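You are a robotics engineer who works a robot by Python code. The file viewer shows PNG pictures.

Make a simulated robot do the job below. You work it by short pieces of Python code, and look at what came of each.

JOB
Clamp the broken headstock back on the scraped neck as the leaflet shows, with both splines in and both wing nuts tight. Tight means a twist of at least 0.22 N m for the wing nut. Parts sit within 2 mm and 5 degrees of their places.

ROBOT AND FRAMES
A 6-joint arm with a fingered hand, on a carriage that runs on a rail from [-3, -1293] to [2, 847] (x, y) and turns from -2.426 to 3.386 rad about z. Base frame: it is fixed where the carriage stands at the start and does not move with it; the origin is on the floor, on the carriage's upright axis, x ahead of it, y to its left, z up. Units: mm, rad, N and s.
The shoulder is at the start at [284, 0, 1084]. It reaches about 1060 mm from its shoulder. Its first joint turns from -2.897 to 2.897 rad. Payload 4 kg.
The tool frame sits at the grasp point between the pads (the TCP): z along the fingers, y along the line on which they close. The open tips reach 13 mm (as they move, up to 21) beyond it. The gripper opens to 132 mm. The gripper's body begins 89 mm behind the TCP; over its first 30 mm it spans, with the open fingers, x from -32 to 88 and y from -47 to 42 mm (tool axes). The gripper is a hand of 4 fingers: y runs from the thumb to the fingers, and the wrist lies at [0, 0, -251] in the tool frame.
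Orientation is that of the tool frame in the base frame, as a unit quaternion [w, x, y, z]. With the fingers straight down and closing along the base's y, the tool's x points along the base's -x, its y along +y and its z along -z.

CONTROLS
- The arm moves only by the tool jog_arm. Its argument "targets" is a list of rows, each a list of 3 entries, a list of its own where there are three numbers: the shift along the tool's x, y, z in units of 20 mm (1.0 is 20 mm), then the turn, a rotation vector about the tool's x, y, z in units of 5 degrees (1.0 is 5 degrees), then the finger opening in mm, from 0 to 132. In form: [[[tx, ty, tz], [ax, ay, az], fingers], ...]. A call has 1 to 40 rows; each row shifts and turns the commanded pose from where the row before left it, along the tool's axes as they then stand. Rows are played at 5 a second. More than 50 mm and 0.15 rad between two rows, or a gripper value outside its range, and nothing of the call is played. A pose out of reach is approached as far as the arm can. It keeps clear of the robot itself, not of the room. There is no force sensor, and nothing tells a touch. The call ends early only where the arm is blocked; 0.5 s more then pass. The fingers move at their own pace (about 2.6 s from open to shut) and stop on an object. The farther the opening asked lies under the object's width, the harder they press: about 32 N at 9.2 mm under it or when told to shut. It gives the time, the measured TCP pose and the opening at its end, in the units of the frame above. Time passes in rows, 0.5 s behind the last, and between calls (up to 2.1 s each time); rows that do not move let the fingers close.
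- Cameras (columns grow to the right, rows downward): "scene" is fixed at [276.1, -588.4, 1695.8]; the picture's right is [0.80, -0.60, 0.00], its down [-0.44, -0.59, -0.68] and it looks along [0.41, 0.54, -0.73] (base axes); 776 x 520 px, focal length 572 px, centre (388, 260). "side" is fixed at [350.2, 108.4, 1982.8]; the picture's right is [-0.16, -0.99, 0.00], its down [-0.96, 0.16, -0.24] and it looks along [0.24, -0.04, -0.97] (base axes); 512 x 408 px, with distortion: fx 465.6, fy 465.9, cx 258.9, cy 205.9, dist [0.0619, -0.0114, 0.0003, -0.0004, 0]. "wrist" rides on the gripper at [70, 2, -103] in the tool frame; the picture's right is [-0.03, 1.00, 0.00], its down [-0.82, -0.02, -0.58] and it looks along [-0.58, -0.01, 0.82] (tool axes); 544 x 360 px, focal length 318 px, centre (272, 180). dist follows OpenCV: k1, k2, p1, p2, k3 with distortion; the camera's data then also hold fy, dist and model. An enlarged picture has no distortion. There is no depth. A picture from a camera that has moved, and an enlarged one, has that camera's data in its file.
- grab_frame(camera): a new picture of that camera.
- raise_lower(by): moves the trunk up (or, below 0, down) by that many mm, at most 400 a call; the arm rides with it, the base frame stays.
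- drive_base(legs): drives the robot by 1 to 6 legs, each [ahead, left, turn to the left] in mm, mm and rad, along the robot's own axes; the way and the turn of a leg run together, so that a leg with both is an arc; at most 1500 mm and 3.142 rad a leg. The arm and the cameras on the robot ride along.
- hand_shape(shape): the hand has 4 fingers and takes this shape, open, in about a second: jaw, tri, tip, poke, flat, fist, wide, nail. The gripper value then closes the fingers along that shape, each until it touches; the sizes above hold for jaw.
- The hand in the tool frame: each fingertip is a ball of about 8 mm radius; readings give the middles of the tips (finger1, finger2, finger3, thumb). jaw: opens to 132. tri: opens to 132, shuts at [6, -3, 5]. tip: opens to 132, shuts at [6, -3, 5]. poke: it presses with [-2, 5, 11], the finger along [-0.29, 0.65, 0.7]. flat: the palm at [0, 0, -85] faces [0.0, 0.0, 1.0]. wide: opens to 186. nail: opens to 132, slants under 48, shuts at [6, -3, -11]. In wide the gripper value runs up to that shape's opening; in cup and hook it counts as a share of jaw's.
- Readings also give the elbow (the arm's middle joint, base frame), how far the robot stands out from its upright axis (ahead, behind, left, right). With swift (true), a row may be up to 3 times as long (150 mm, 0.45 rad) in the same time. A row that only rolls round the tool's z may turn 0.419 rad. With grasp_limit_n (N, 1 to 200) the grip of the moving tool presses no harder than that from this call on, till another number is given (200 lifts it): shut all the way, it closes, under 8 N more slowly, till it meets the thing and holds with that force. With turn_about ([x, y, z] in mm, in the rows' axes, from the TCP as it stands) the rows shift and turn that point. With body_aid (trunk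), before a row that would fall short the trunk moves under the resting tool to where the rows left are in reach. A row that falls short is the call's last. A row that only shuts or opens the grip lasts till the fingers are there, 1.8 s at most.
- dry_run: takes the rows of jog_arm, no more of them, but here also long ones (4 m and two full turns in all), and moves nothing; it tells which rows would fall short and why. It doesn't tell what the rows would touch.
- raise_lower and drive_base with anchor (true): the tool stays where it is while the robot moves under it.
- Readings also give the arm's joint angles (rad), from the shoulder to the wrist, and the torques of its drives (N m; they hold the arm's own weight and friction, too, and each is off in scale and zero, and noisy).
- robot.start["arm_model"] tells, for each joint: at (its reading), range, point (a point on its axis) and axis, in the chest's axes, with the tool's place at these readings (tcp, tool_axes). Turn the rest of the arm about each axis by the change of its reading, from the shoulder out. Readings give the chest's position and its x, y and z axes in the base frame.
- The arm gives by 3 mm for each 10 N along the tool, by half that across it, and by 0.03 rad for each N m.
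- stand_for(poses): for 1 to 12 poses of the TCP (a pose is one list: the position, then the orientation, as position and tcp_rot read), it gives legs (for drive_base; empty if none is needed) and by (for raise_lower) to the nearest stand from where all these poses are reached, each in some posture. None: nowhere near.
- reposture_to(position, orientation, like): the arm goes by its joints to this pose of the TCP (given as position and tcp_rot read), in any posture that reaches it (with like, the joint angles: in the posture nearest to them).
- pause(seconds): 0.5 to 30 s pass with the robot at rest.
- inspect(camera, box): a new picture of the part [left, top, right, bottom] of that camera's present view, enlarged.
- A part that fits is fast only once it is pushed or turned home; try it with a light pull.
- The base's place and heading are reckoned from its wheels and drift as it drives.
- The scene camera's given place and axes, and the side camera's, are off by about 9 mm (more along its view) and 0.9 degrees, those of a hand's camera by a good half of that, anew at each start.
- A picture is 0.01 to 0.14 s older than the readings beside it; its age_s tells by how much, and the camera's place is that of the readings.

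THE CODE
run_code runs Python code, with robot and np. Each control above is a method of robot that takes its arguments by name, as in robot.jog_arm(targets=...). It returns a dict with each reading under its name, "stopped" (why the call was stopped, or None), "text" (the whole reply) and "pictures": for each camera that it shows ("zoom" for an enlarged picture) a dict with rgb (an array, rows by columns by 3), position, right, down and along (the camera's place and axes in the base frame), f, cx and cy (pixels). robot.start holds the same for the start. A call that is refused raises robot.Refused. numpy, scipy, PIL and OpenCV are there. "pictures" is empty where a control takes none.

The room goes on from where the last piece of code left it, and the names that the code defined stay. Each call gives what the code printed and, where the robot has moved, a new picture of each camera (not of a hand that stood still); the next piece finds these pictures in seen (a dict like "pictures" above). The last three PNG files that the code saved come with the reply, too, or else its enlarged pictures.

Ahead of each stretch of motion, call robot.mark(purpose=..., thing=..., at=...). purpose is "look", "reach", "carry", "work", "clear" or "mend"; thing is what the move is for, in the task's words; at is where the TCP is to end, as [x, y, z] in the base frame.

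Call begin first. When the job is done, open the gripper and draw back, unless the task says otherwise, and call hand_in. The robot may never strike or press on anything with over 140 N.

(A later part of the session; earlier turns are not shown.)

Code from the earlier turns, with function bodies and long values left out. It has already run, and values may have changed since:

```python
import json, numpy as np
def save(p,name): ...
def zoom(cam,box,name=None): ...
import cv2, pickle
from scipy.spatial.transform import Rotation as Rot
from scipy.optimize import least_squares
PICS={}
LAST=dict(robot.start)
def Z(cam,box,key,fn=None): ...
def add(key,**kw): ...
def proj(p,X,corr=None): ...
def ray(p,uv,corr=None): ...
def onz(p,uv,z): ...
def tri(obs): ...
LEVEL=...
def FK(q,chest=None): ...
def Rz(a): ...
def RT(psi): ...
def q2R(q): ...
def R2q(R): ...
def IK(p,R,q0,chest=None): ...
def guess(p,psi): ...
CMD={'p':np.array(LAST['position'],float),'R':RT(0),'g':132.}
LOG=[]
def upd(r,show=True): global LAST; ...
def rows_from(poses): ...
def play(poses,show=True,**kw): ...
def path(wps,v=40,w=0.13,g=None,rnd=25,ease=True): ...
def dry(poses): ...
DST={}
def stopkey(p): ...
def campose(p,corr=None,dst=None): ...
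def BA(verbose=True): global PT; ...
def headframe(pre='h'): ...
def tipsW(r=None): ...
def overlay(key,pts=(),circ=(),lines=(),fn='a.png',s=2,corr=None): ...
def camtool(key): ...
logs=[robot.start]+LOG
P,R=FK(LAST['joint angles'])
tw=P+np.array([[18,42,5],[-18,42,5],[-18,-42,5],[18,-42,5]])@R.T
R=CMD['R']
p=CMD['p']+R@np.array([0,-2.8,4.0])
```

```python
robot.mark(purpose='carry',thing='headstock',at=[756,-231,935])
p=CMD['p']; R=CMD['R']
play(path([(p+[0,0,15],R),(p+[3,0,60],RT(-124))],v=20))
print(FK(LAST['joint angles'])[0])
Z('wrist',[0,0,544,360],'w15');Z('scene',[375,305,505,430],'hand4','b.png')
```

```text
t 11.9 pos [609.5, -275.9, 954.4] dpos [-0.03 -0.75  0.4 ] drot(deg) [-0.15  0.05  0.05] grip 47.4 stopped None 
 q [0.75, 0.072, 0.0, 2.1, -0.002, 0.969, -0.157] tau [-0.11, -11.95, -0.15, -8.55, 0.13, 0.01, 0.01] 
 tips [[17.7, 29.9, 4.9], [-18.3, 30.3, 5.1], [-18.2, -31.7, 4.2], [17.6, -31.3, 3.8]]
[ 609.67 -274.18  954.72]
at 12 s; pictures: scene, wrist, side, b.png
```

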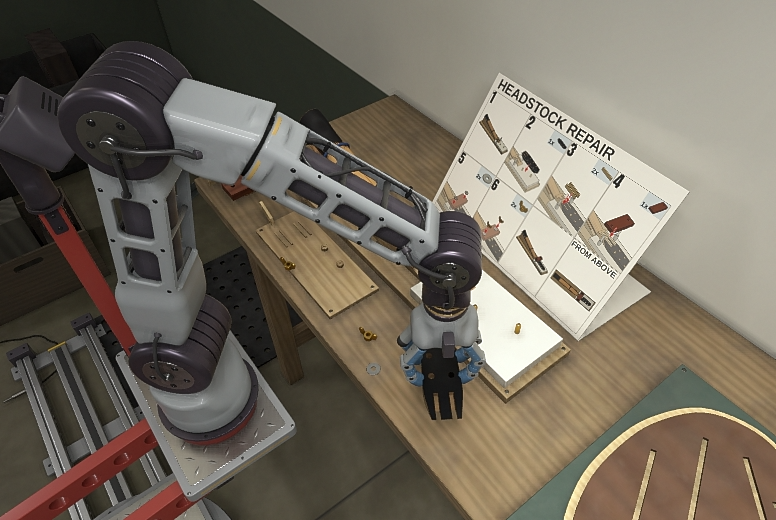

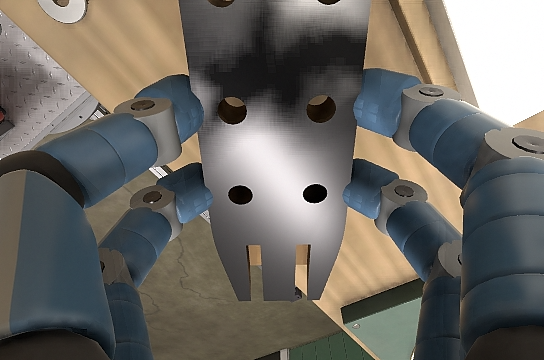

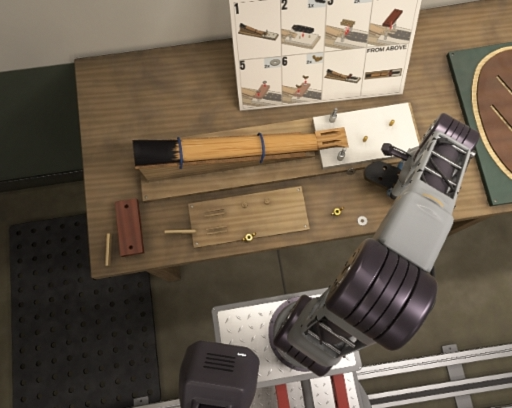

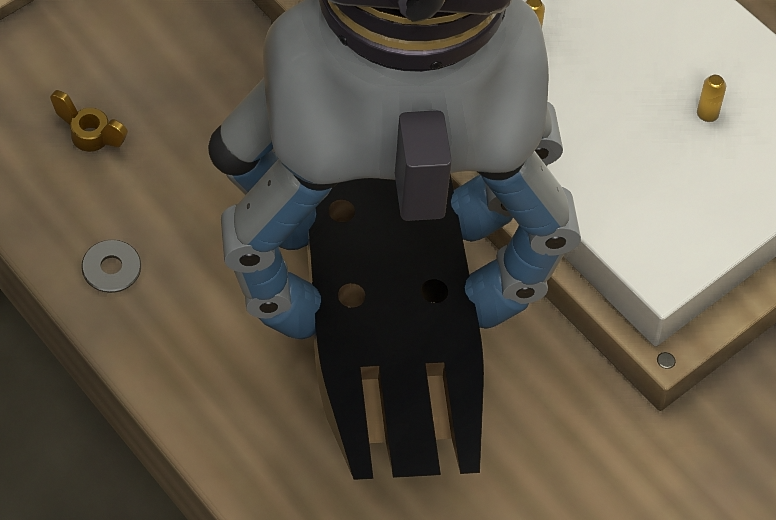

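```python
MP=np.array([68.9,1.8,-104.6]); MR=Rot.from_rotvec(np.array([-478.8,-489.9,1540.4])/1000).as_matrix()
def refit(key,lg):
    p=PICS[key]; P,R=FK(lg['joint angles'],np.array(lg['chest position'])); U,_,Vt=np.linalg.svd(R); R=U@Vt
    p['P']=P;p['R']=R;p['cmd']=CMD['p'].copy()
    if p['cam']=='wrist':
        p['position']=P+R@MP; p['_R']=R@MR; p['_k']=stopkey(p)
logs=[robot.start]+LOG
for ks,lg in zip((['w1','w2','w3'],['w4','w5'],['w6','w7','w8','w9'],['w10','w11','w12'],['w13'],['w14'],['w15']),logs):
    for k in ks: refit(k,lg)
def Z(cam,box,key,fn=None):
    z=robot.inspect(camera=cam,box=box)['pictures']['zoom']; z['cam']=cam; z['tcp']=np.array(LAST['position']); z['q']=np.array(LAST['tcp_rot']); z['box']=box
    PICS[key]=z; refit(key,LAST)
    if fn: save(z,fn)
    return z
DST.clear(); BA(); print(PT['p1'],PT['p2'],PT['stN'],PT['stF'],PT['wA'])
c=(PT['p1']+PT['p2'])/2
ps=path([([635,-275,1000],RT(-155)),([715,-255,1014],RT(-230)),([c[0],c[1]+19,1008],RT(-270)),([c[0],c[1]+19,967],RT(-270))],v=28,w=0.125,rnd=15)
print(len(ps)); dry(ps); play(ps); print(FK(LAST['joint angles'])[0],CMD['p'])
Z('wrist',[0,0,544,360],'w16');Z('scene',[410,240,560,360],'hand5','b.png')
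```

```text
scene [ 11.6    5.06 -18.42  -4.32 -13.67   9.7 ]
side [-2.05 -3.26  1.62  3.81  1.06 -4.45]
wrist [-1.56  2.77  6.73 -4.71  1.64 -0.97]
[ 407.1  404.8 1267.2] [ 0.34  0.07  0.31  0.09 -0.56 -1.26]
[ 407.5  404.1 1386.9] [-0.27 -0.12 -0.11 -0.55  0.58 -0.17]
[ 622.6   27.4 1194.1] [ 0.36  0.16 -0.35 -0.15 -1.26  1.79]
[ 644.7 -217.9 1002.8] [-0.31  0.13  0.19  0.15  0.24 -0.16]
[ 646.2 -208.  1057.6] [-0.21 -0.12 -0.03 -0.14  0.3   0.34]
rms 0.5681127099459398 [(1.3, ('si5', 'tN')), (1.4, ('sc3', 'wA')), (1.4, ('w4', 's1b')), (2.0, ('si3', 'wA')), (2.2, ('sc1', 'c2'))]
[ 740.06 -214.    940.62] [ 770.1  -285.5   940.63] [ 704.88 -146.86  979.31] [ 804.9  -146.89  979.28] [ 689.3  -102.49  918.05]
24
every row is in reach
fingertips at the last pose, as now bent (base frame): [[725.0, -249.0, 962.0], [725.0, -213.0, 962.0], [787.0, -213.0, 963.0], [786.0, -249.0, 963.0]]
t 17.0 pos [755.0, -231.4, 966.6] dpos [-0.08 -0.65 -0.4 ] drot(deg) [0.08 0.08 0.16] grip 47.4 stopped None 
 q [0.487, 0.262, 0.0, 1.813, 0.0, 1.068, 2.653] tau [0.02, -16.72, -0.46, -8.75, -0.05, -0.07, 0.01] 
 tips [[17.7, 29.9, 4.9], [-18.3, 30.3, 5.1], [-18.2, -31.7, 4.2], [17.6, -31.3, 3.8]]
[ 753.77 -231.39  966.94] [ 755.08 -230.75  967.  ]
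at 17 s; pictures: scene, wrist, side, b.png
```

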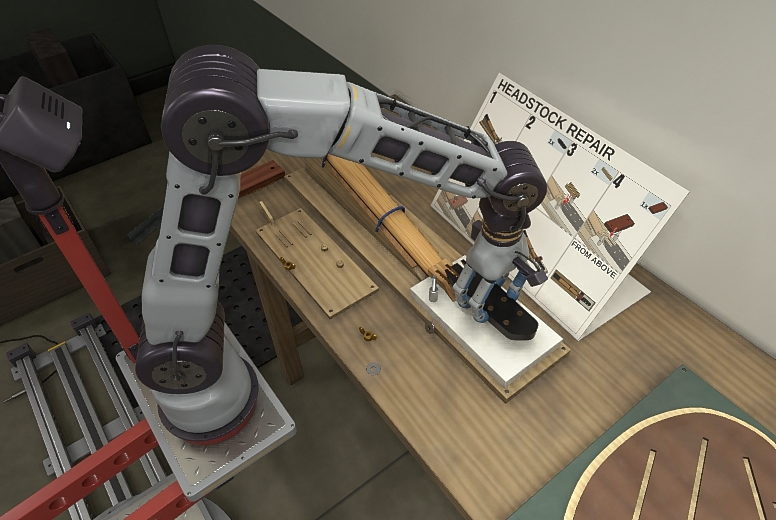

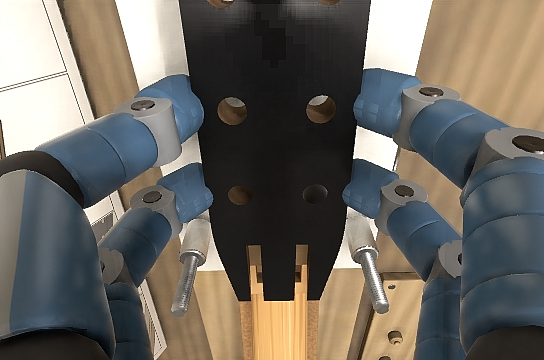

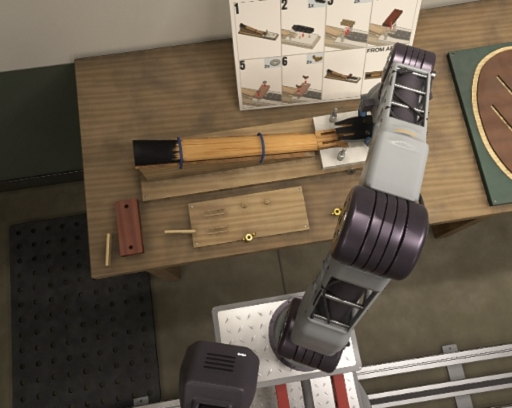

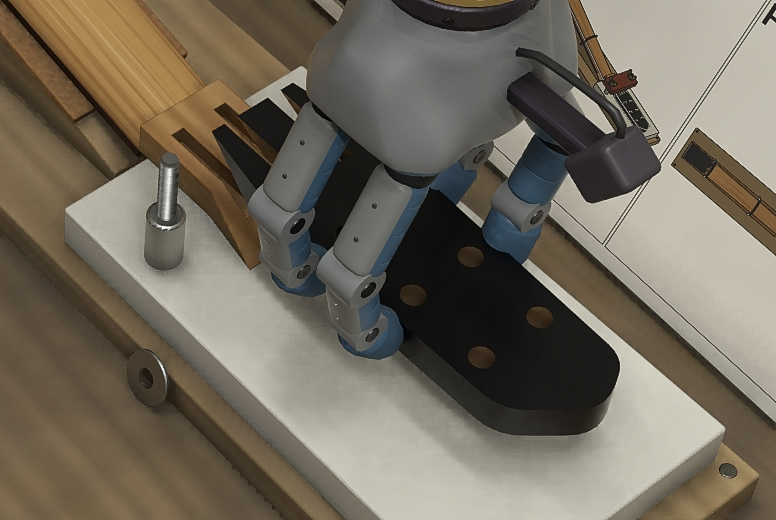

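```python
Z('wrist',[160,200,410,330],'w17','a.png');Z('wrist',[185,80,375,215],'w18','b.png');Z('side',[312,100,392,168],'si7','c.png')
```

```text
at 17 s; pictures: a.png, b.png, c.png
```

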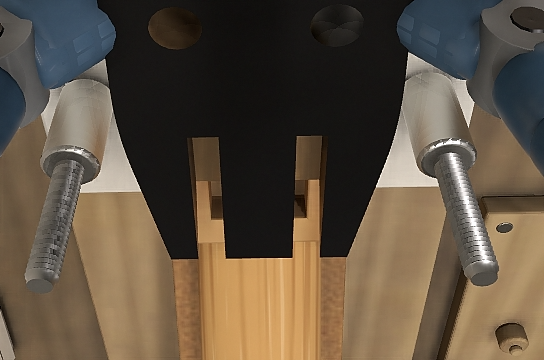

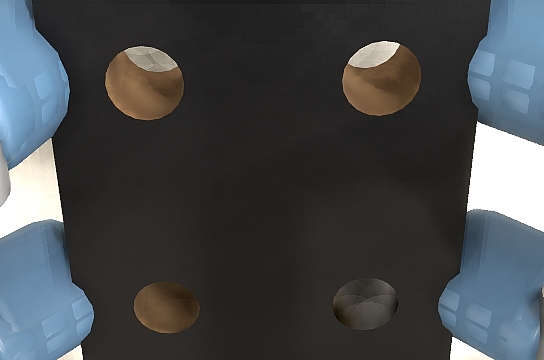

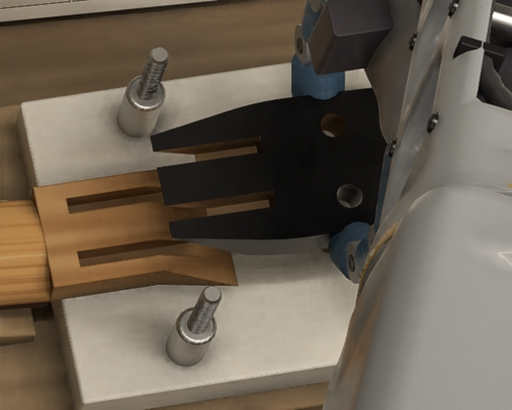

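```python
add('w17',stF=(39.5,286),stN=(484.5,278.5),nC=(504.5,227.5))
add('si7',stF=(160,55),stN=(212,294.5))
BA()
hc,d,l=headframe(); zt=hc[2]; HM={}
for n,uv in dict(sa=(276.5,190),sb=(316.5,185.5),sc=(416,173),sd=(455.5,168.5),e1=(282,442),e2=(324,437),e3=(366,432),e4=(467,419),e5=(510,413),e6=(551,409)).items():
    x=onz('sc7',uv,zt)-hc; HM[n]=np.array([x@d,x@l,0])
for i in range(1,7): x=PT['h%d'%i]-hc; HM['h%d'%i]=np.array([x@d,x@l,0])
print(HM)
def fitpose(model,obs,p0,R0,sig=None,prior=None):
    def f(x):
        R=cv2.Rodrigues(x[3:].copy())[0]@R0; r=[(proj(k,x[:3]+R@model[n])-uv)/(sig or {}).get(PICS[k]['cam'],1) for k,n,uv in obs]
        if prior is not None: r.append(x[3:]/prior)
        return np.concatenate(r)
    s=least_squares(f,np.r_[p0,0,0,0.]); print('fit rms',np.sqrt(np.mean(s.fun**2)).round(2),'max',np.abs(s.fun).max().round(2)); return s.x[:3],cv2.Rodrigues(s.x[3:].copy())[0]@R0
ob_w=[('w18','h3',(145,83)),('w18','h4',(382,78)),('w18','h5',(166.5,307)),('w18','h6',(365,304)),('w17','sa',(187.5,137)),('w17','sb',(218.5,136.5)),('w17','sc',(296.5,136)),('w17','sd',(328,135.5)),
 ('w17','e1',(172,259.5)),('w17','e2',(199,259)),('w17','e3',(225.5,258.5)),('w17','e4',(293.5,258)),('w17','e5',(320,257.5)),('w17','e6',(346.5,257))]
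ob_s=[('hand5','h1',(540,317.5)),('hand5','h2',(482,357)),('hand5','h3',(471,256.5)),('hand5','h4',(412.5,295)),('si7','h5',(333.5,125)),('si7','h6',(349.5,195.5)),('si7','e1',(150,136)),('si7','e6',(171.5,238))]
for ob in (ob_w,ob_w+ob_s):
    P,R=fitpose(HM,ob,[755,-250,967],Rz(90)); print(P,Rot.from_matrix(R@Rz(90).T).as_rotvec(degrees=True))
    for h,pn in (('h6','p1'),('h1','p2')): print(h,P+R@(HM[h]+[0,0,-15.5]),PT[pn])
```

```text
scene [  9.36   6.96 -19.21  -4.22 -10.82  13.05]
side [-1.64 -3.56  2.11  3.58  1.92 -0.12]
wrist [-2.04  3.99  8.14 -4.15 -0.25  2.88]
[ 407.1  404.8 1267.2] [ 0.24  0.03  0.29 -0.07 -0.36 -1.35]
[ 407.5  404.1 1386.9] [-0.32 -0.18 -0.1  -0.8   0.7  -0.28]
[ 622.6   27.4 1194.1] [ 0.29  0.41 -0.52 -0.11 -0.92  1.7 ]
[ 644.7 -217.9 1002.8] [-0.25  0.    0.07  0.13  0.16 -0.12]
[ 646.2 -208.  1057.6] [-0.17 -0.27 -0.11 -0.23  0.24  0.37]
[ 752.2 -300.4 1071.5] [ 0.1   0.18  0.36  0.29  0.52 -0.51]
rms 0.5629459035021271 [(1.3, ('si5', 'tN')), (1.4, ('sc6', 'stF')), (1.4, ('w4', 's1b')), (2.1, ('si3', 'wA')), (2.2, ('sc1', 'c2'))]
{'sa': array([ 65.2, -14.8,   0. ]), 'sb': array([65.28, -8.21,  0.  ]), 'sc': array([65.24,  8.27,  0.  ]), 'sd': array([65.31, 14.81,  0.  ]), 'e1': array([107.79, -21.56,   0.  ]), 'e2': array([107.84, -14.86,   0.  ]), 'e3': array([107.9 ,  -8.15,   0.  ]), 'e4': array([107.87,   8.04,   0.  ]), 'e5': array([107.78,  14.96,   0.  ]), 'e6': array([107.98,  21.51,   0.  ]), 'h1': array([-36.07, -15.07,   0.  ]), 'h2': array([-36.05,  15.04,   0.  ]), 'h3': array([ -0.  , -14.94,   0.  ]), 'h4': array([ 0.03, 15.  ,  0.  ]), 'h5': array([ 36.  , -15.04,   0.  ]), 'h6': array([36.09, 15.01,  0.  ])}
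fit rms 0.47 max 1.39
[ 753.74 -248.73  966.23] [ 0.4   0.15 -0.29]
h6 [ 738.88 -212.46  951.02] [ 738.88 -216.02  939.75]
h1 [ 768.59 -284.77  950.44] [ 768.6  -287.66  939.76]
fit rms 0.49 max 1.44
[ 753.76 -248.97  966.69] [ 0.24  0.16 -0.3 ]
h6 [ 738.89 -212.74  951.38] [ 738.88 -216.02  939.75]
h1 [ 768.6  -285.06  951.  ] [ 768.6  -287.66  939.76]
at 17 s; pictures: none, as the robot has not moved
```

```python
print(PT['wA'],PT['stN'],PT['stF'])
p=CMD['p']+[0,-3.1,0]; R=Rz(0.1)@CMD['R']
play([(p+[0,0,-4],R,40),(p+[0,0,-8],R,40),(p+[0,0,-11],R,40),(p+[0,0,-14],R,40),(p+[0,0,-17],R,40),(p+[0,0,-20],R,40)])
print(FK(LAST['joint angles'])[0],CMD['p'])
Z('wrist',[160,200,410,330],'w19','a.png');Z('wrist',[185,80,375,215],'w20','c.png');Z('scene',[420,255,550,355],'hand6','b.png')
```

```text
[ 688.62 -104.27  917.17] [ 703.97 -148.75  978.48] [ 804.02 -149.2   978.47]
t 18.6 pos [753.9, -234.5, 947.0] dpos [-1.18 -0.65  0.  ] drot(deg) [0.08 0.08 0.06] grip 47.7 stopped None 
 q [0.492, 0.284, 0.0, 1.838, 0.0, 1.021, 2.648] tau [-0.24, -16.74, -0.11, -8.77, 0.01, -0.26, 0.06] 
 tips [[17.7, 29.9, 4.9], [-18.3, 30.3, 5.1], [-17.8, -30.4, 4.4], [17.6, -31.3, 3.8]]
[ 753.91 -234.28  947.36] [ 755.08 -233.85  947.  ]
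at 19 s; pictures: scene, wrist, side, a.png, c.png, b.png
```

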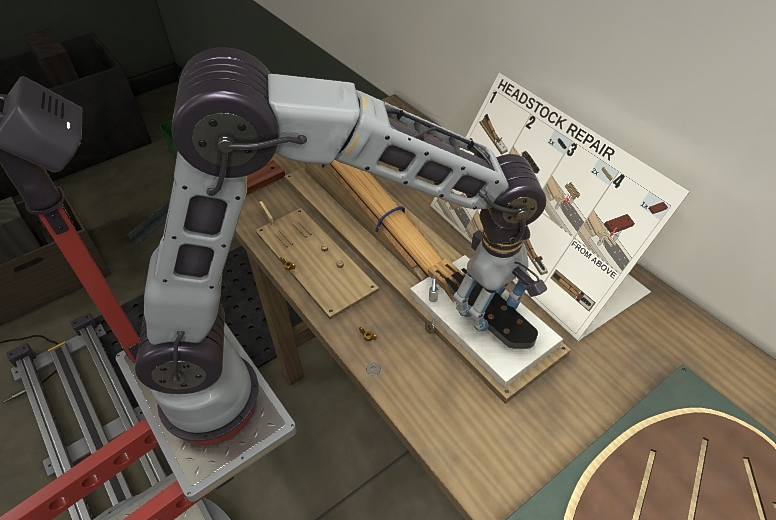

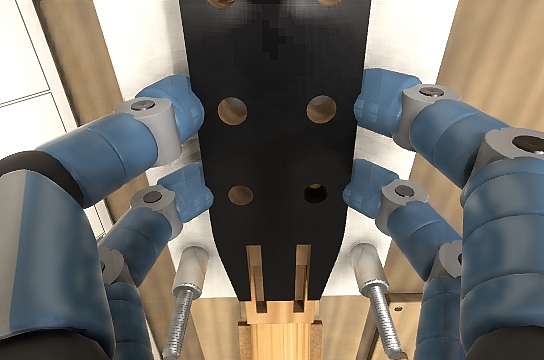

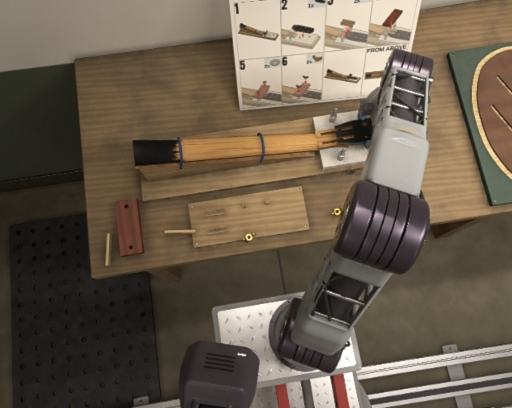

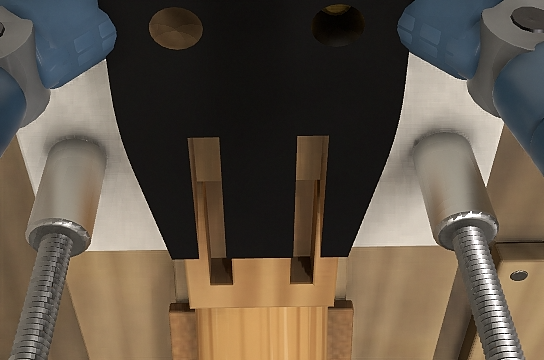

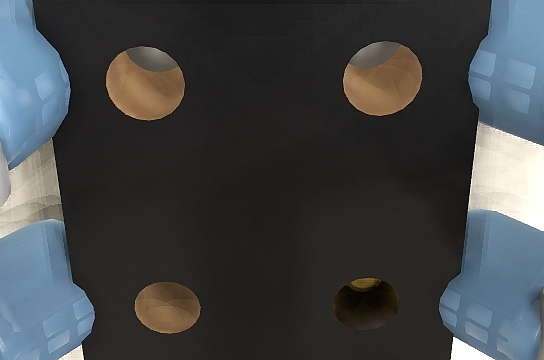

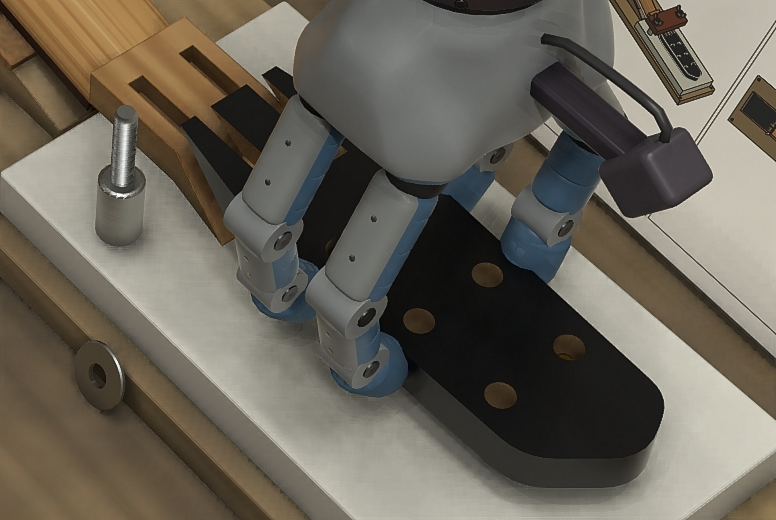

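```python
p=CMD['p']; R=CMD['R']
play([(p+[0,0,-z],R,40) for z in (4,8,11,13.5,15)])
print(FK(LAST['joint angles'])[0],CMD['p'])
Z('wrist',[160,215,410,360],'w21','a.png');Z('wrist',[185,80,375,215],'w22','c.png');Z('scene',[420,255,550,355],'hand7','b.png')
```

```text
t 20.1 pos [755.7, -235.7, 933.3] dpos [ 0.62 -1.85  1.3 ] drot(deg) [-0.08 -0.08  0.06] grip 45.8 stopped None 
 q [0.49, 0.3, 0.0, 1.854, -0.002, 0.99, 2.649] tau [-0.69, -15.41, -0.37, -8.75, 0.03, -0.76, 0.1] 
 tips [[18.2, 29.1, 3.8], [-18.4, 29.2, 3.7], [-17.8, -28.7, 3.9], [17.5, -29.1, 4.1]]
[ 754.68 -233.99  934.06] [ 755.08 -233.85  932.  ]
at 20 s; pictures: scene, wrist, side, a.png, c.png, b.png
```

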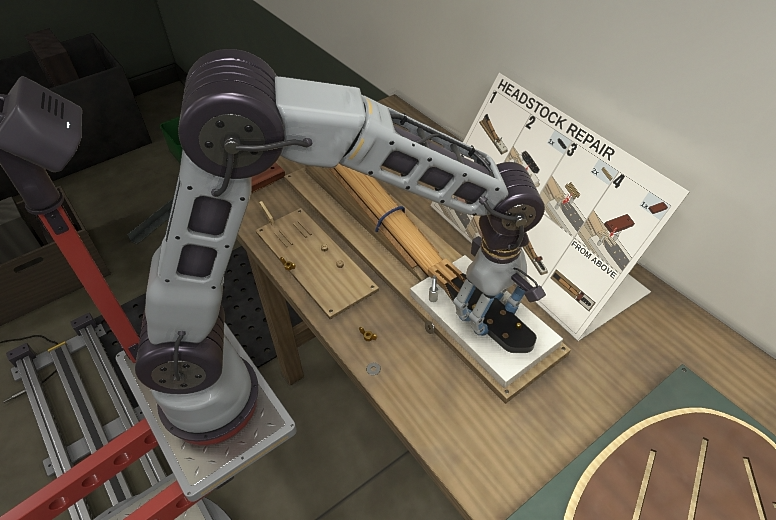

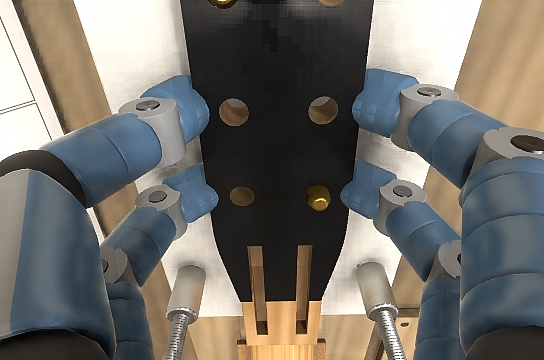

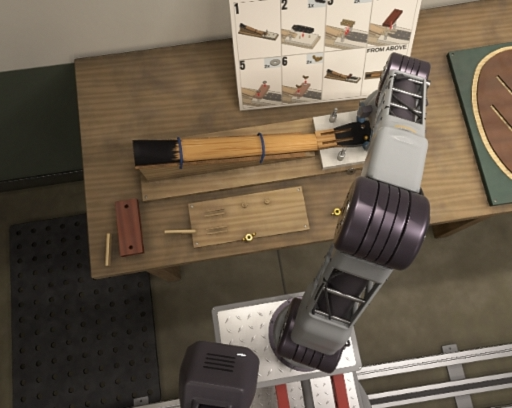

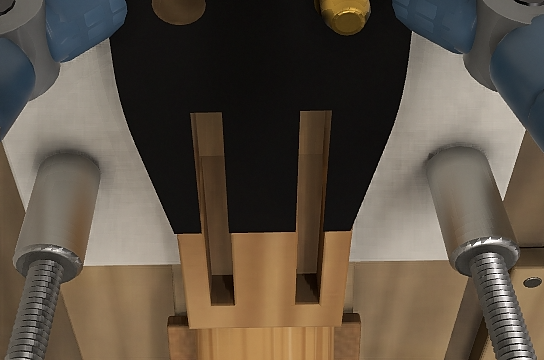

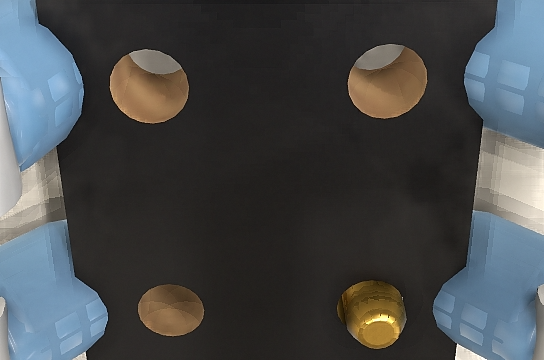

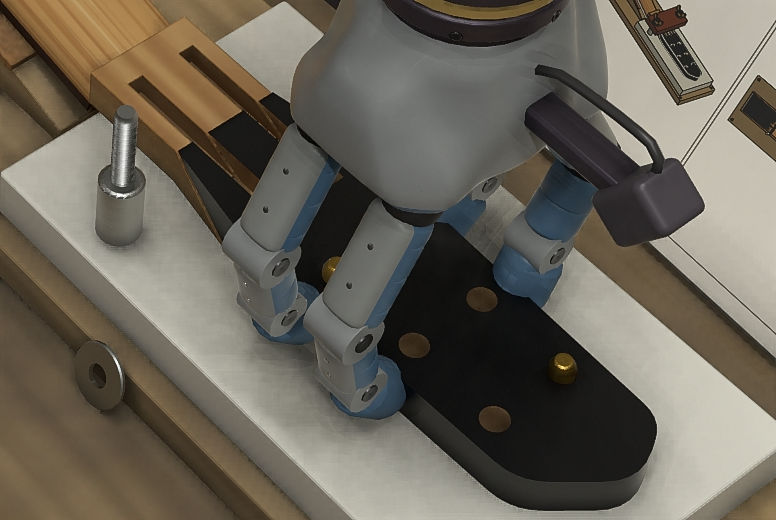

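```python
s2A=(PT['s2a']+PT['s2b'])/2; s2B=(PT['s2c']+PT['s2d'])/2; u=(s2A-s2B); print(s2A,s2B,np.linalg.norm(u),PT['nA'],PT['wf']); u/=np.linalg.norm(u)
def frame_x(u):
    y=np.cross([0,0,-1.],u); y/=np.linalg.norm(y); return np.array([u,y,np.cross(u,y)]).T
Rs=frame_x(u); top=(s2A+s2B)/2; print(Rs,top)
hov=top-Rs[:,2]*38
p=CMD['p']; R=CMD['R']
robot.mark(purpose='clear',thing='headstock',at=[p[0],p[1],1010])
play([(p+[0,0,1.5],R,68),(p+[0,0,2],R,68),(p+[0,0,2],R,68),(p+[0,0,10],R,68),(p+[0,0,32],R,68),(p+[-4,0,62],R,68)],show=False)
robot.mark(purpose='reach',thing='spline',at=list(top))
ps=path([([715,-205,1040],RT(-255)),([630,0,1040],RT(-185)),([hov[0],hov[1]-30,1000],RT(-112)),(hov,Rs)],g=20,w=0.135)
print(len(ps)); dry(ps); play(ps); print(FK(LAST['joint angles'])[0],CMD['p'])
Z('wrist',[0,0,544,360],'w23');Z('scene',[200,120,350,250],'hand8','b.png');Z('scene',[420,255,550,355],'hs','c.png')
```

```text
[598.45 293.33 894.84] [585.97 220.67 906.7 ] 74.67957457921679 [559.39 222.81 887.41] [ 550.97 -178.31  879.18]
[[ 0.17  0.99 -0.03]
 [ 0.97 -0.17 -0.16]
 [-0.16  0.   -0.99]] [592.21 257.   900.77]
24
every row is in reach
fingertips at the last pose, as now bent (base frame): [[637.0, 272.0, 930.0], [631.0, 237.0, 936.0], [549.0, 251.0, 936.0], [554.0, 286.0, 930.0]]
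t 27.1 pos [592.8, 261.9, 939.3] dpos [-0.43 -1.05  1.01] drot(deg) [-0.15 -0.11  0.08] grip 20.3 stopped None 
 q [-0.815, 0.119, 0.0, 2.098, -0.105, 1.059, 1.04] tau [0.12, -11.87, -0.49, -8.05, -0.03, 0.16, 0.06] 
 tips [[17.7, 18.7, 5.3], [-17.8, 18.1, 4.8], [-18.2, -18.0, 4.3], [17.9, -17.4, 5.7]]
[593.12 262.87 939.4 ] [593.23 262.95 938.29]
at 27 s; pictures: scene, wrist, side, b.png, c.png
```

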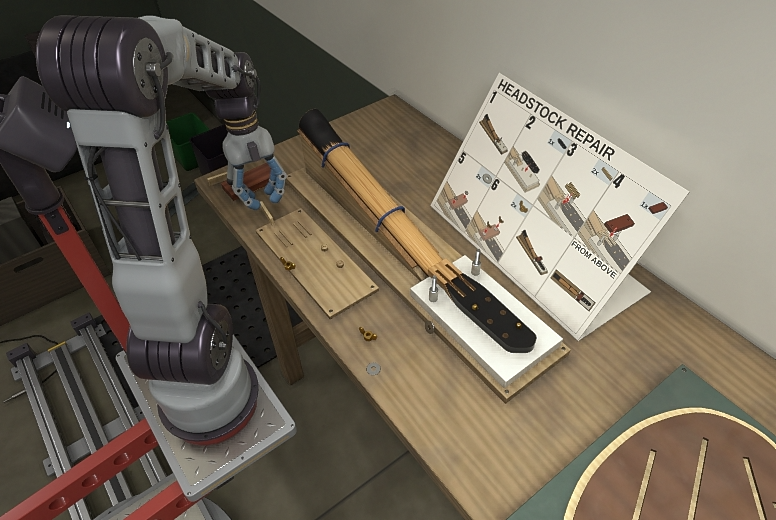

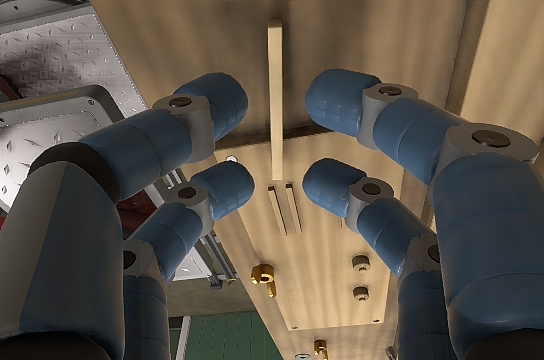

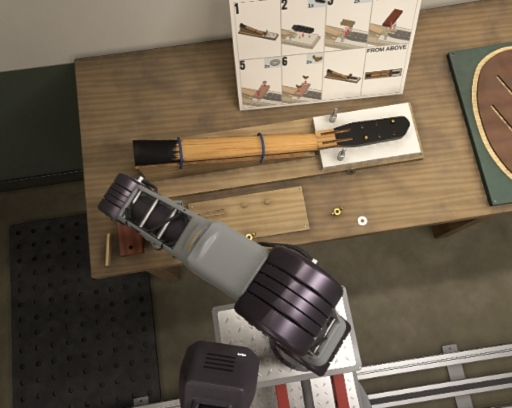

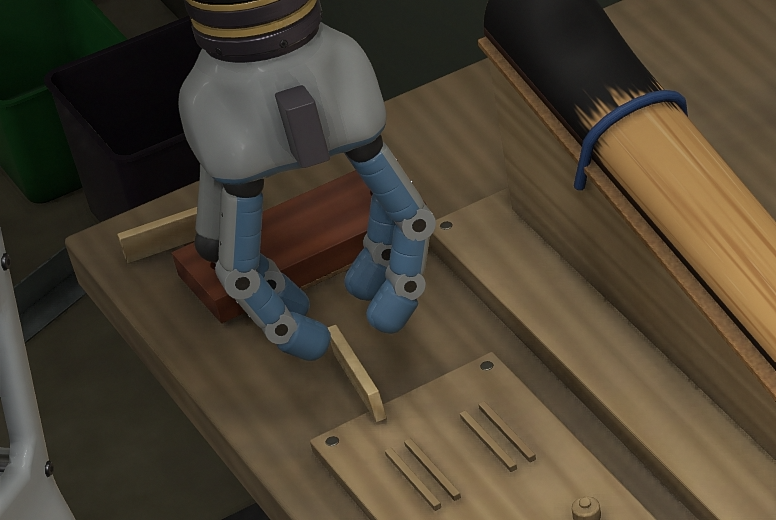

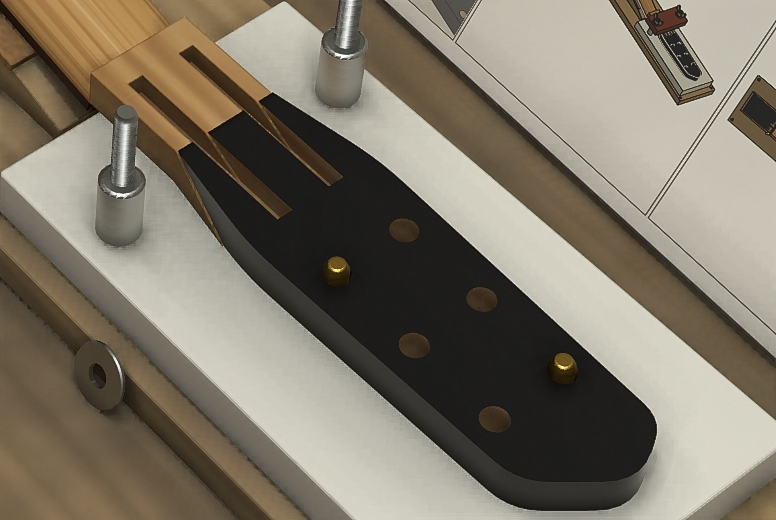

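```python
Z('wrist',[195,10,360,120],'w24','a.png');Z('wrist',[195,105,360,215],'w25','b.png');Z('side',[312,104,397,172],'si8','c.png')
```

```text
at 27 s; pictures: a.png, b.png, c.png
```

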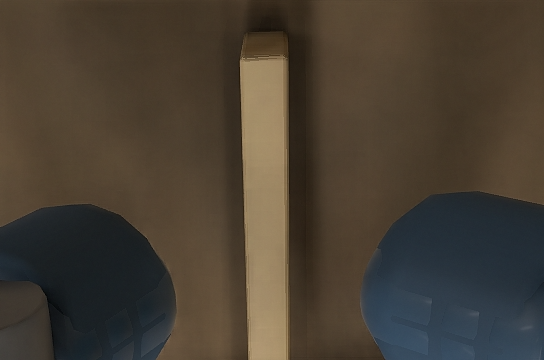

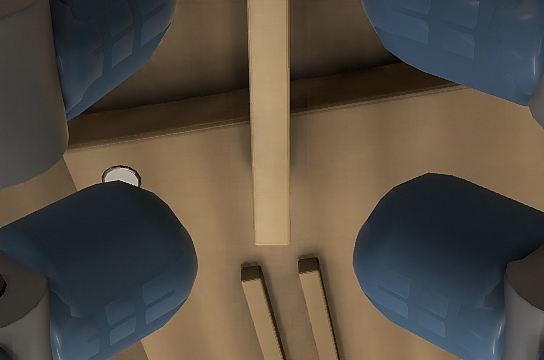

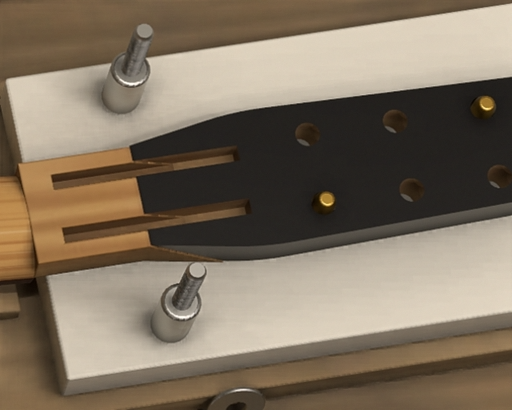

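```python
Z('wrist',[215,235,400,360],'w26','a.png');Z('scene',[215,155,305,225],'hand9','b.png');Z('scene',[425,255,495,310],'hs2','c.png')
```

```text
at 27 s; pictures: a.png, b.png, c.png
```

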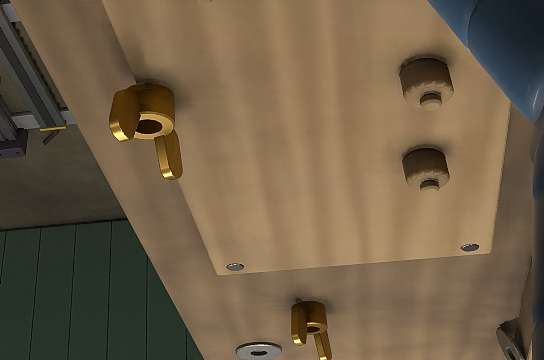

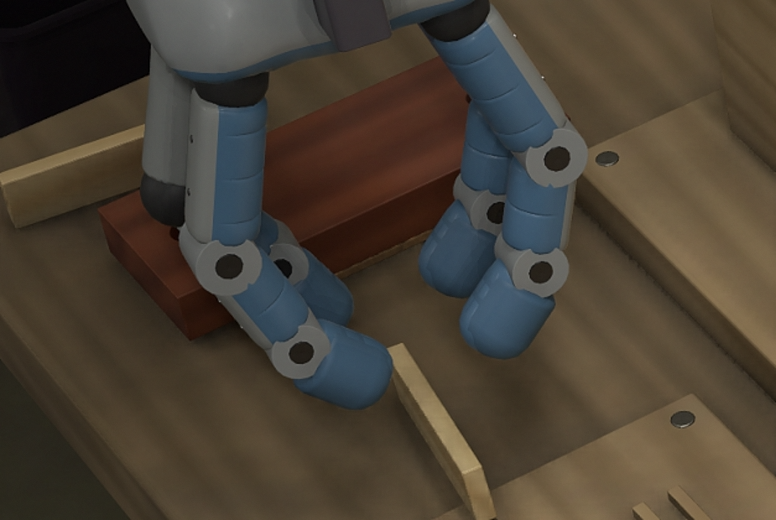

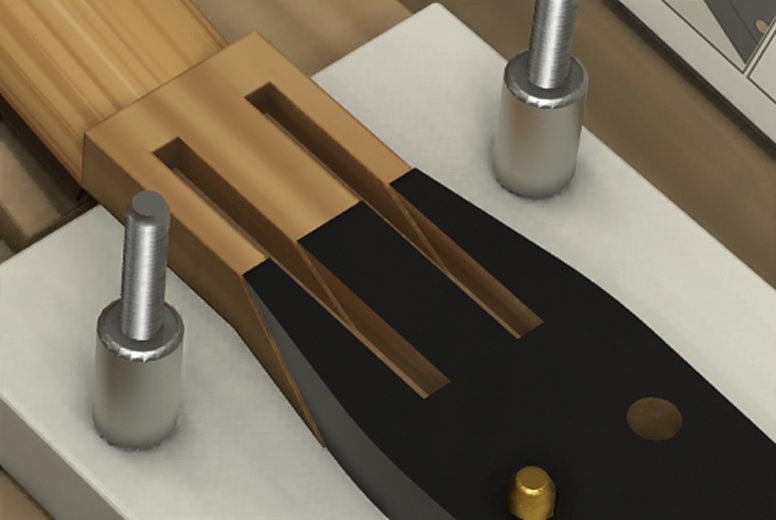

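```python
add('w24',s2a=(240,59),s2b=(289,58)); add('w25',s2c=(255,245),s2d=(290,244.5))
add('w26',nD=(235,267),nC=(469.5,247.5),nut1=(149,126.5),wf=(259,352.5),pg1=(430.5,105),pg2=(429.5,189))
add('hs2',stN=(150,205),aN=(151.5,152),aN2=(179,137),aF=(245,97.5),aF2=(271,82),bN=(426,399),bN2=(451,381.5),bF=(520,338),bF2=(544,322),kN=(84,135),kF=(254.5,31),p1=(531,477))
add('si8',stN=(197,271),stF=(143.5,32),aN=(65.5,242.5),aN2=(62.5,227.5),aF=(54,190),aF2=(51.5,175),bN=(251.5,214),bN2=(248.5,200),bF=(240,162),bF2=(237,147),p1=(327.5,199.5),p2=(486.5,104),kF=(19,164))
# neck slot ends and collars as the wrist saw them at the placing
add('w21',aF2=(208,306),aF=(234.5,305.5),aN2=(295,304.5),aN=(321.5,304),kF=(190,328),kN=(341,326),nC=(533.5,282.5),bF2=(189.5,113),bF=(222,112),bN2=(300.5,111),bN=(332.5,110.5))
LEVEL.append(['aN','aN2','aF','aF2','kN','kF','bN','bN2','bF','bF2'])
BA()
for n in 'aN aN2 aF aF2 bN bN2 bF bF2 stN stF s2a s2b s2c s2d nA nut1 nut2 wf wl'.split(): print(n,PT[n])
P,R=PICS['w24']['P'],PICS['w24']['R']
for n in 's2a s2b s2c s2d'.split(): print(n,R.T@(PT[n]-P))
def ontool(key,uv,ax,val):
    p=PICS[key]; o,d=ray(p,uv); o=p['R'].T@(o-p['P']); d=p['R'].T@d; return o+d*(val-o[ax])/d[ax]
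for uv in [(556,159),(540,272),(229,266),(301,352.5)]: print('scene cap',ontool('hand9',uv,0,-28))
for uv in [(390,91.5),(491,138),(179.5,101.5)]: print('near cap',ontool('w23',uv,0,28))
for uv in [(371.5,188.5),(187,192.5)]: print('far cap',ontool('w23',uv,0,-8))
for k,uv in [('w24',(361,290)),('w24',(176,290))]: print('near inner',ontool(k,uv,0,18))
for k,uv in [('w25',(353,262)),('w25',(198,262))]: print('far inner',ontool(k,uv,0,-18))
print('spline bottom', ontool('w24',(266,31.5),0,(R.T@(PT['s2a']-P))[0]))
```

```text
scene [  9.34   5.38 -20.05  -3.73 -10.89  13.13]
side [-1.53 -5.19  0.28  2.84  1.99 -0.12]
wrist [-2.14  5.29  5.99 -5.62 -0.91  2.73]
[ 407.1  404.8 1267.2] [ 0.24 -0.08  0.28 -0.24 -0.29 -1.58]
[ 407.5  404.1 1386.9] [-0.35 -0.26 -0.22 -0.97  1.08 -0.15]
[ 608.7  346.2 1031.7] [ 0.02  0.28  0.01 -0.08 -0.03 -0.51]
[ 622.6   27.4 1194.1] [ 0.43  0.33 -0.35  0.45 -1.28  1.56]
[ 644.7 -217.9 1002.8] [-0.32 -0.09  0.33 -0.04  0.27 -0.12]
[ 646.2 -208.  1057.6] [-0.15 -0.3   0.04 -0.33  0.26  0.38]
[ 752.2 -300.4 1071.5] [-0.12  0.44  0.47  0.63  0.84  0.32]
[ 753.4 -302.9 1038.7] [ 0.14 -0.12 -0.62  0.27 -0.4  -0.33]
rms 0.7015804822296892 [(2.0, ('w21', 'aF2')), (2.1, ('si3', 'wA')), (2.3, ('w21', 'aN')), (2.4, ('sc1', 'c2')), (2.5, ('hs2', 'kN'))]
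aN [ 739.42 -110.95  936.52]
aN2 [ 746.04 -111.18  936.53]
aF [ 762.47 -111.14  936.48]
aF2 [ 769.11 -111.3   936.51]
bN [ 739.73 -187.08  936.52]
bN2 [ 746.23 -186.96  936.49]
bF [ 762.78 -187.17  936.53]
bF2 [ 769.25 -187.07  936.5 ]
stN [ 703.9  -148.79  981.45]
stF [ 803.79 -149.04  981.44]
s2a [595.62 293.42 898.21]
s2b [601.44 292.31 898.02]
s2c [583.16 220.92 910.11]
s2d [588.7  219.73 910.  ]
nA [559.46 222.44 890.75]
nut1 [552.59  98.47 900.58]
nut2 [ 581.35 -121.61  890.7 ]
wf [ 551.06 -178.19  882.5 ]
wl [ 674.01 -175.03  891.89]
s2a [36.73 -2.75 35.77]
s2b [36.64  3.18 36.  ]
s2c [-37.79  -2.93  35.77]
s2d [-38.02   2.72  35.95]
scene cap [-28.    45.08 -42.24]
scene cap [-28.    33.46 -10.85]
scene cap [-28.   -45.55 -42.44]
scene cap [-28.   -34.11 -10.89]
near cap [ 28.    32.38 -14.1 ]
near cap [ 28.    45.09 -42.75]
near cap [ 28.   -27.36 -17.29]
far cap [ -8.    33.02 -12.57]
far cap [ -8.   -32.94 -12.4 ]
near inner [18.   10.18  7.75]
near inner [ 18.   -10.35   9.26]
far inner [-18.     9.98   3.89]
far inner [-18.    -9.84   4.67]
spline bottom [36.73  0.61 54.51]
at 27 s; pictures: none, as the robot has not moved
```

```python
p=CMD['p']; R=CMD['R']; t=R@np.array([-0.6,0,34.2])
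play([(p+t*a,R,14) for a in (0.3,0.62,0.87,1)],show=False)
print(FK(LAST['joint angles'])[0],CMD['p'])
Z('wrist',[195,20,360,240],'w27','a.png');Z('scene',[215,165,305,235],'hand10','b.png')
```

```text
[591.78 257.04 904.52] [592.21 257.01 904.62]
at 28 s; pictures: scene, wrist, side, a.png, b.png
```

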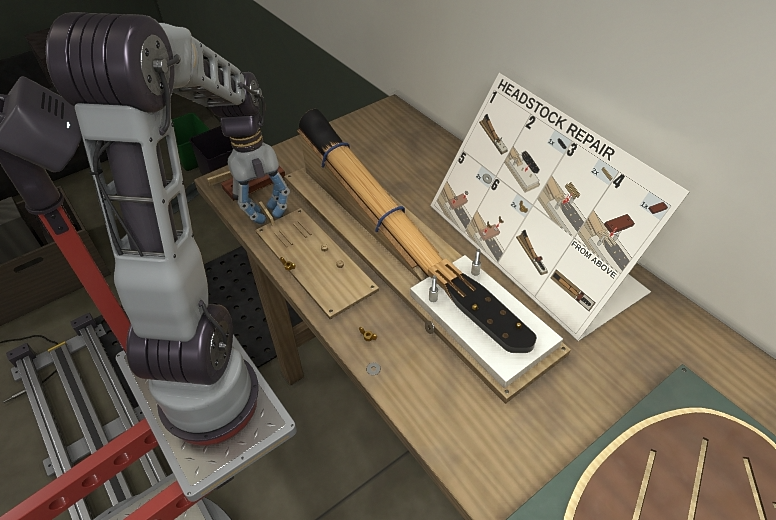

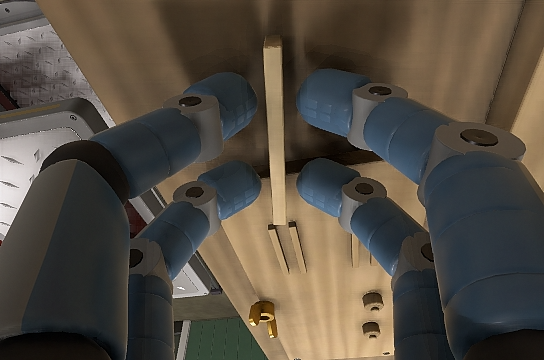

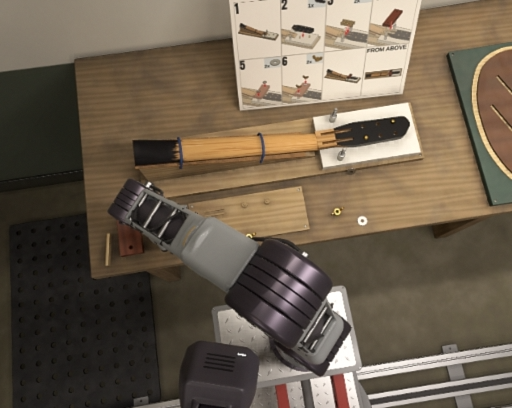

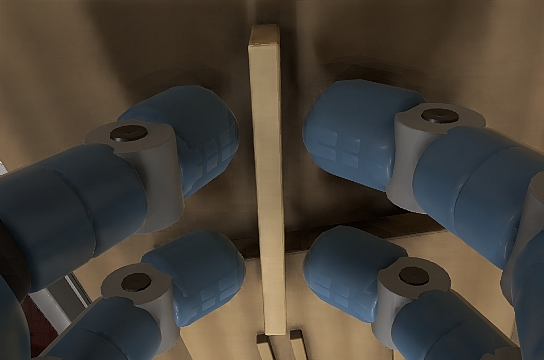

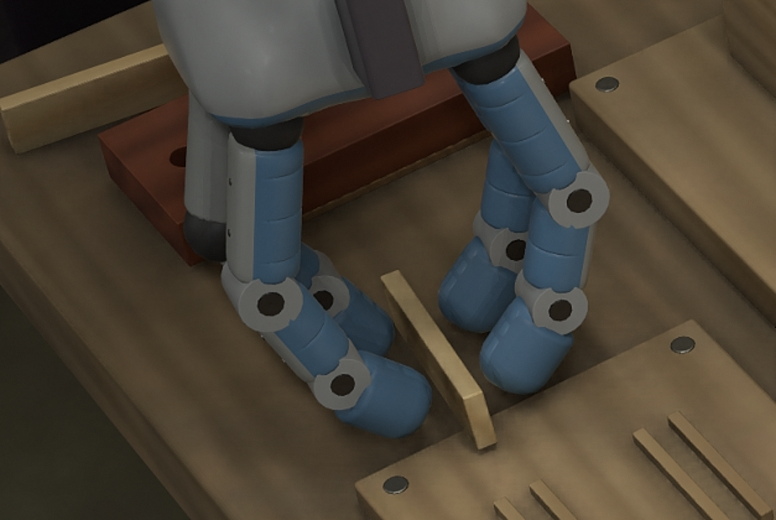

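```python
for uv in [(396,401),(517,357),(360,335),(474,297)]: print(ontool('hand10',uv,0,-18 if uv[1]>350 else 18))
P,R=PICS['w27']['P'],PICS['w27']['R']
for n in 's2a s2b s2c s2d'.split(): print(n,R.T@(PT[n]-P))
p=CMD['p']; R=CMD['R']; p=p+R@np.array([0,-0.2,0.6])
play([(p,R,0),(p,R,0)],grasp_limit_n=7)
Z('wrist',[195,20,360,240],'w28','a.png');Z('scene',[215,165,305,235],'hand11','b.png')
```

```text
[-18.   -16.94   6.45]
[-18.    18.69   5.75]
[ 18.   -16.23   5.12]
[18.   17.75  5.34]
s2a [37.04 -2.37  0.44]
s2b [36.97  3.56  0.66]
s2c [-37.48  -2.39   0.36]
s2d [-37.69   3.27   0.51]
t 29.6 pos [592.4, 255.4, 903.1] dpos [ 0.4  -1.55 -0.92] drot(deg) [0.03 0.04 0.06] grip 0.1 stopped None 
 q [-0.806, 0.157, 0.0, 2.161, -0.11, 0.958, 1.045] tau [-0.12, -12.94, 0.15, -7.69, -0.09, 0.18, 0.02] 
 tips [[18.4, 8.3, 5.0], [-17.6, 7.5, 4.6], [-16.8, -9.6, 4.6], [17.7, -7.8, 5.6]]
at 30 s; pictures: scene, wrist, side, a.png, b.png
```

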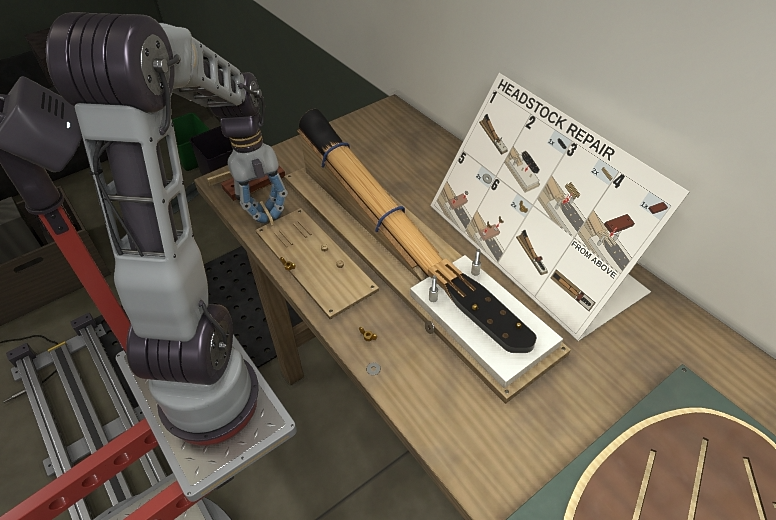

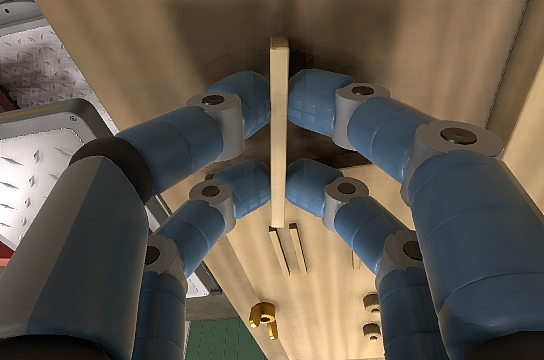

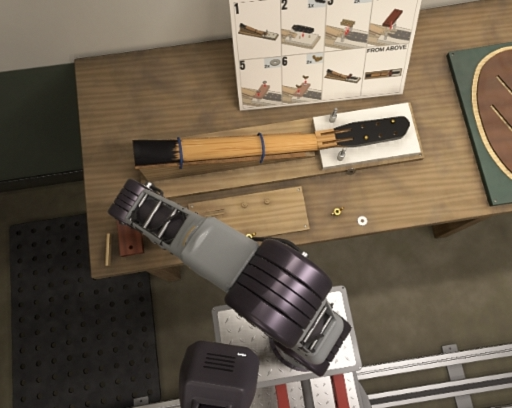

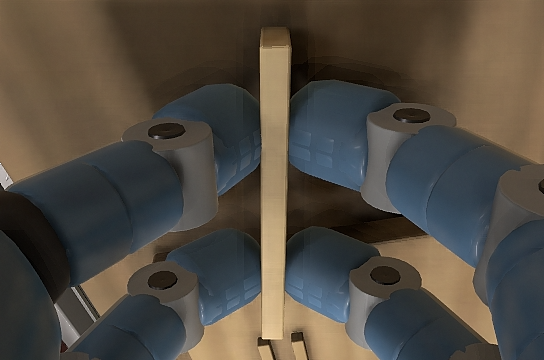

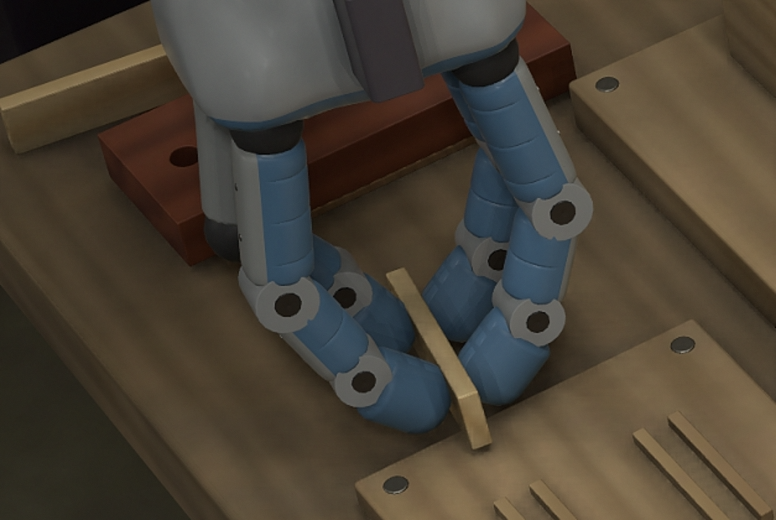

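```python
slotF=np.mean([PT[n] for n in ('aF','aF2','bF','bF2')],0); slotN=np.mean([PT[n] for n in ('aN','aN2','bN','bN2')],0); print(slotF,slotN)
robot.mark(purpose='carry',thing='spline',at=[slotF[0],slotF[1],947])
p=CMD['p']; R=CMD['R']
play([(p+[0,0,5],R,0),(p+[0,0,14],R,0),(p+[1,-1,32],R,0)],show=True)
Z('wrist',[195,20,360,240],'w29','a.png')
```

```text
[ 765.9  -149.17  936.5 ] [ 742.85 -149.04  936.51]
t 30.7 pos [592.7, 256.1, 934.4] dpos [-0.3   0.15 -1.62] drot(deg) [0.03 0.04 0.06] grip 0.1 stopped None 
 q [-0.803, 0.113, 0.0, 2.119, -0.105, 1.042, 1.031] tau [-0.45, -12.49, -0.3, -8.1, -0.11, 0.11, 0.14] 
 tips [[18.4, 8.3, 5.0], [-17.6, 7.5, 4.6], [-16.8, -9.6, 4.6], [17.7, -7.8, 5.6]]
at 31 s; pictures: scene, wrist, side, a.png
```

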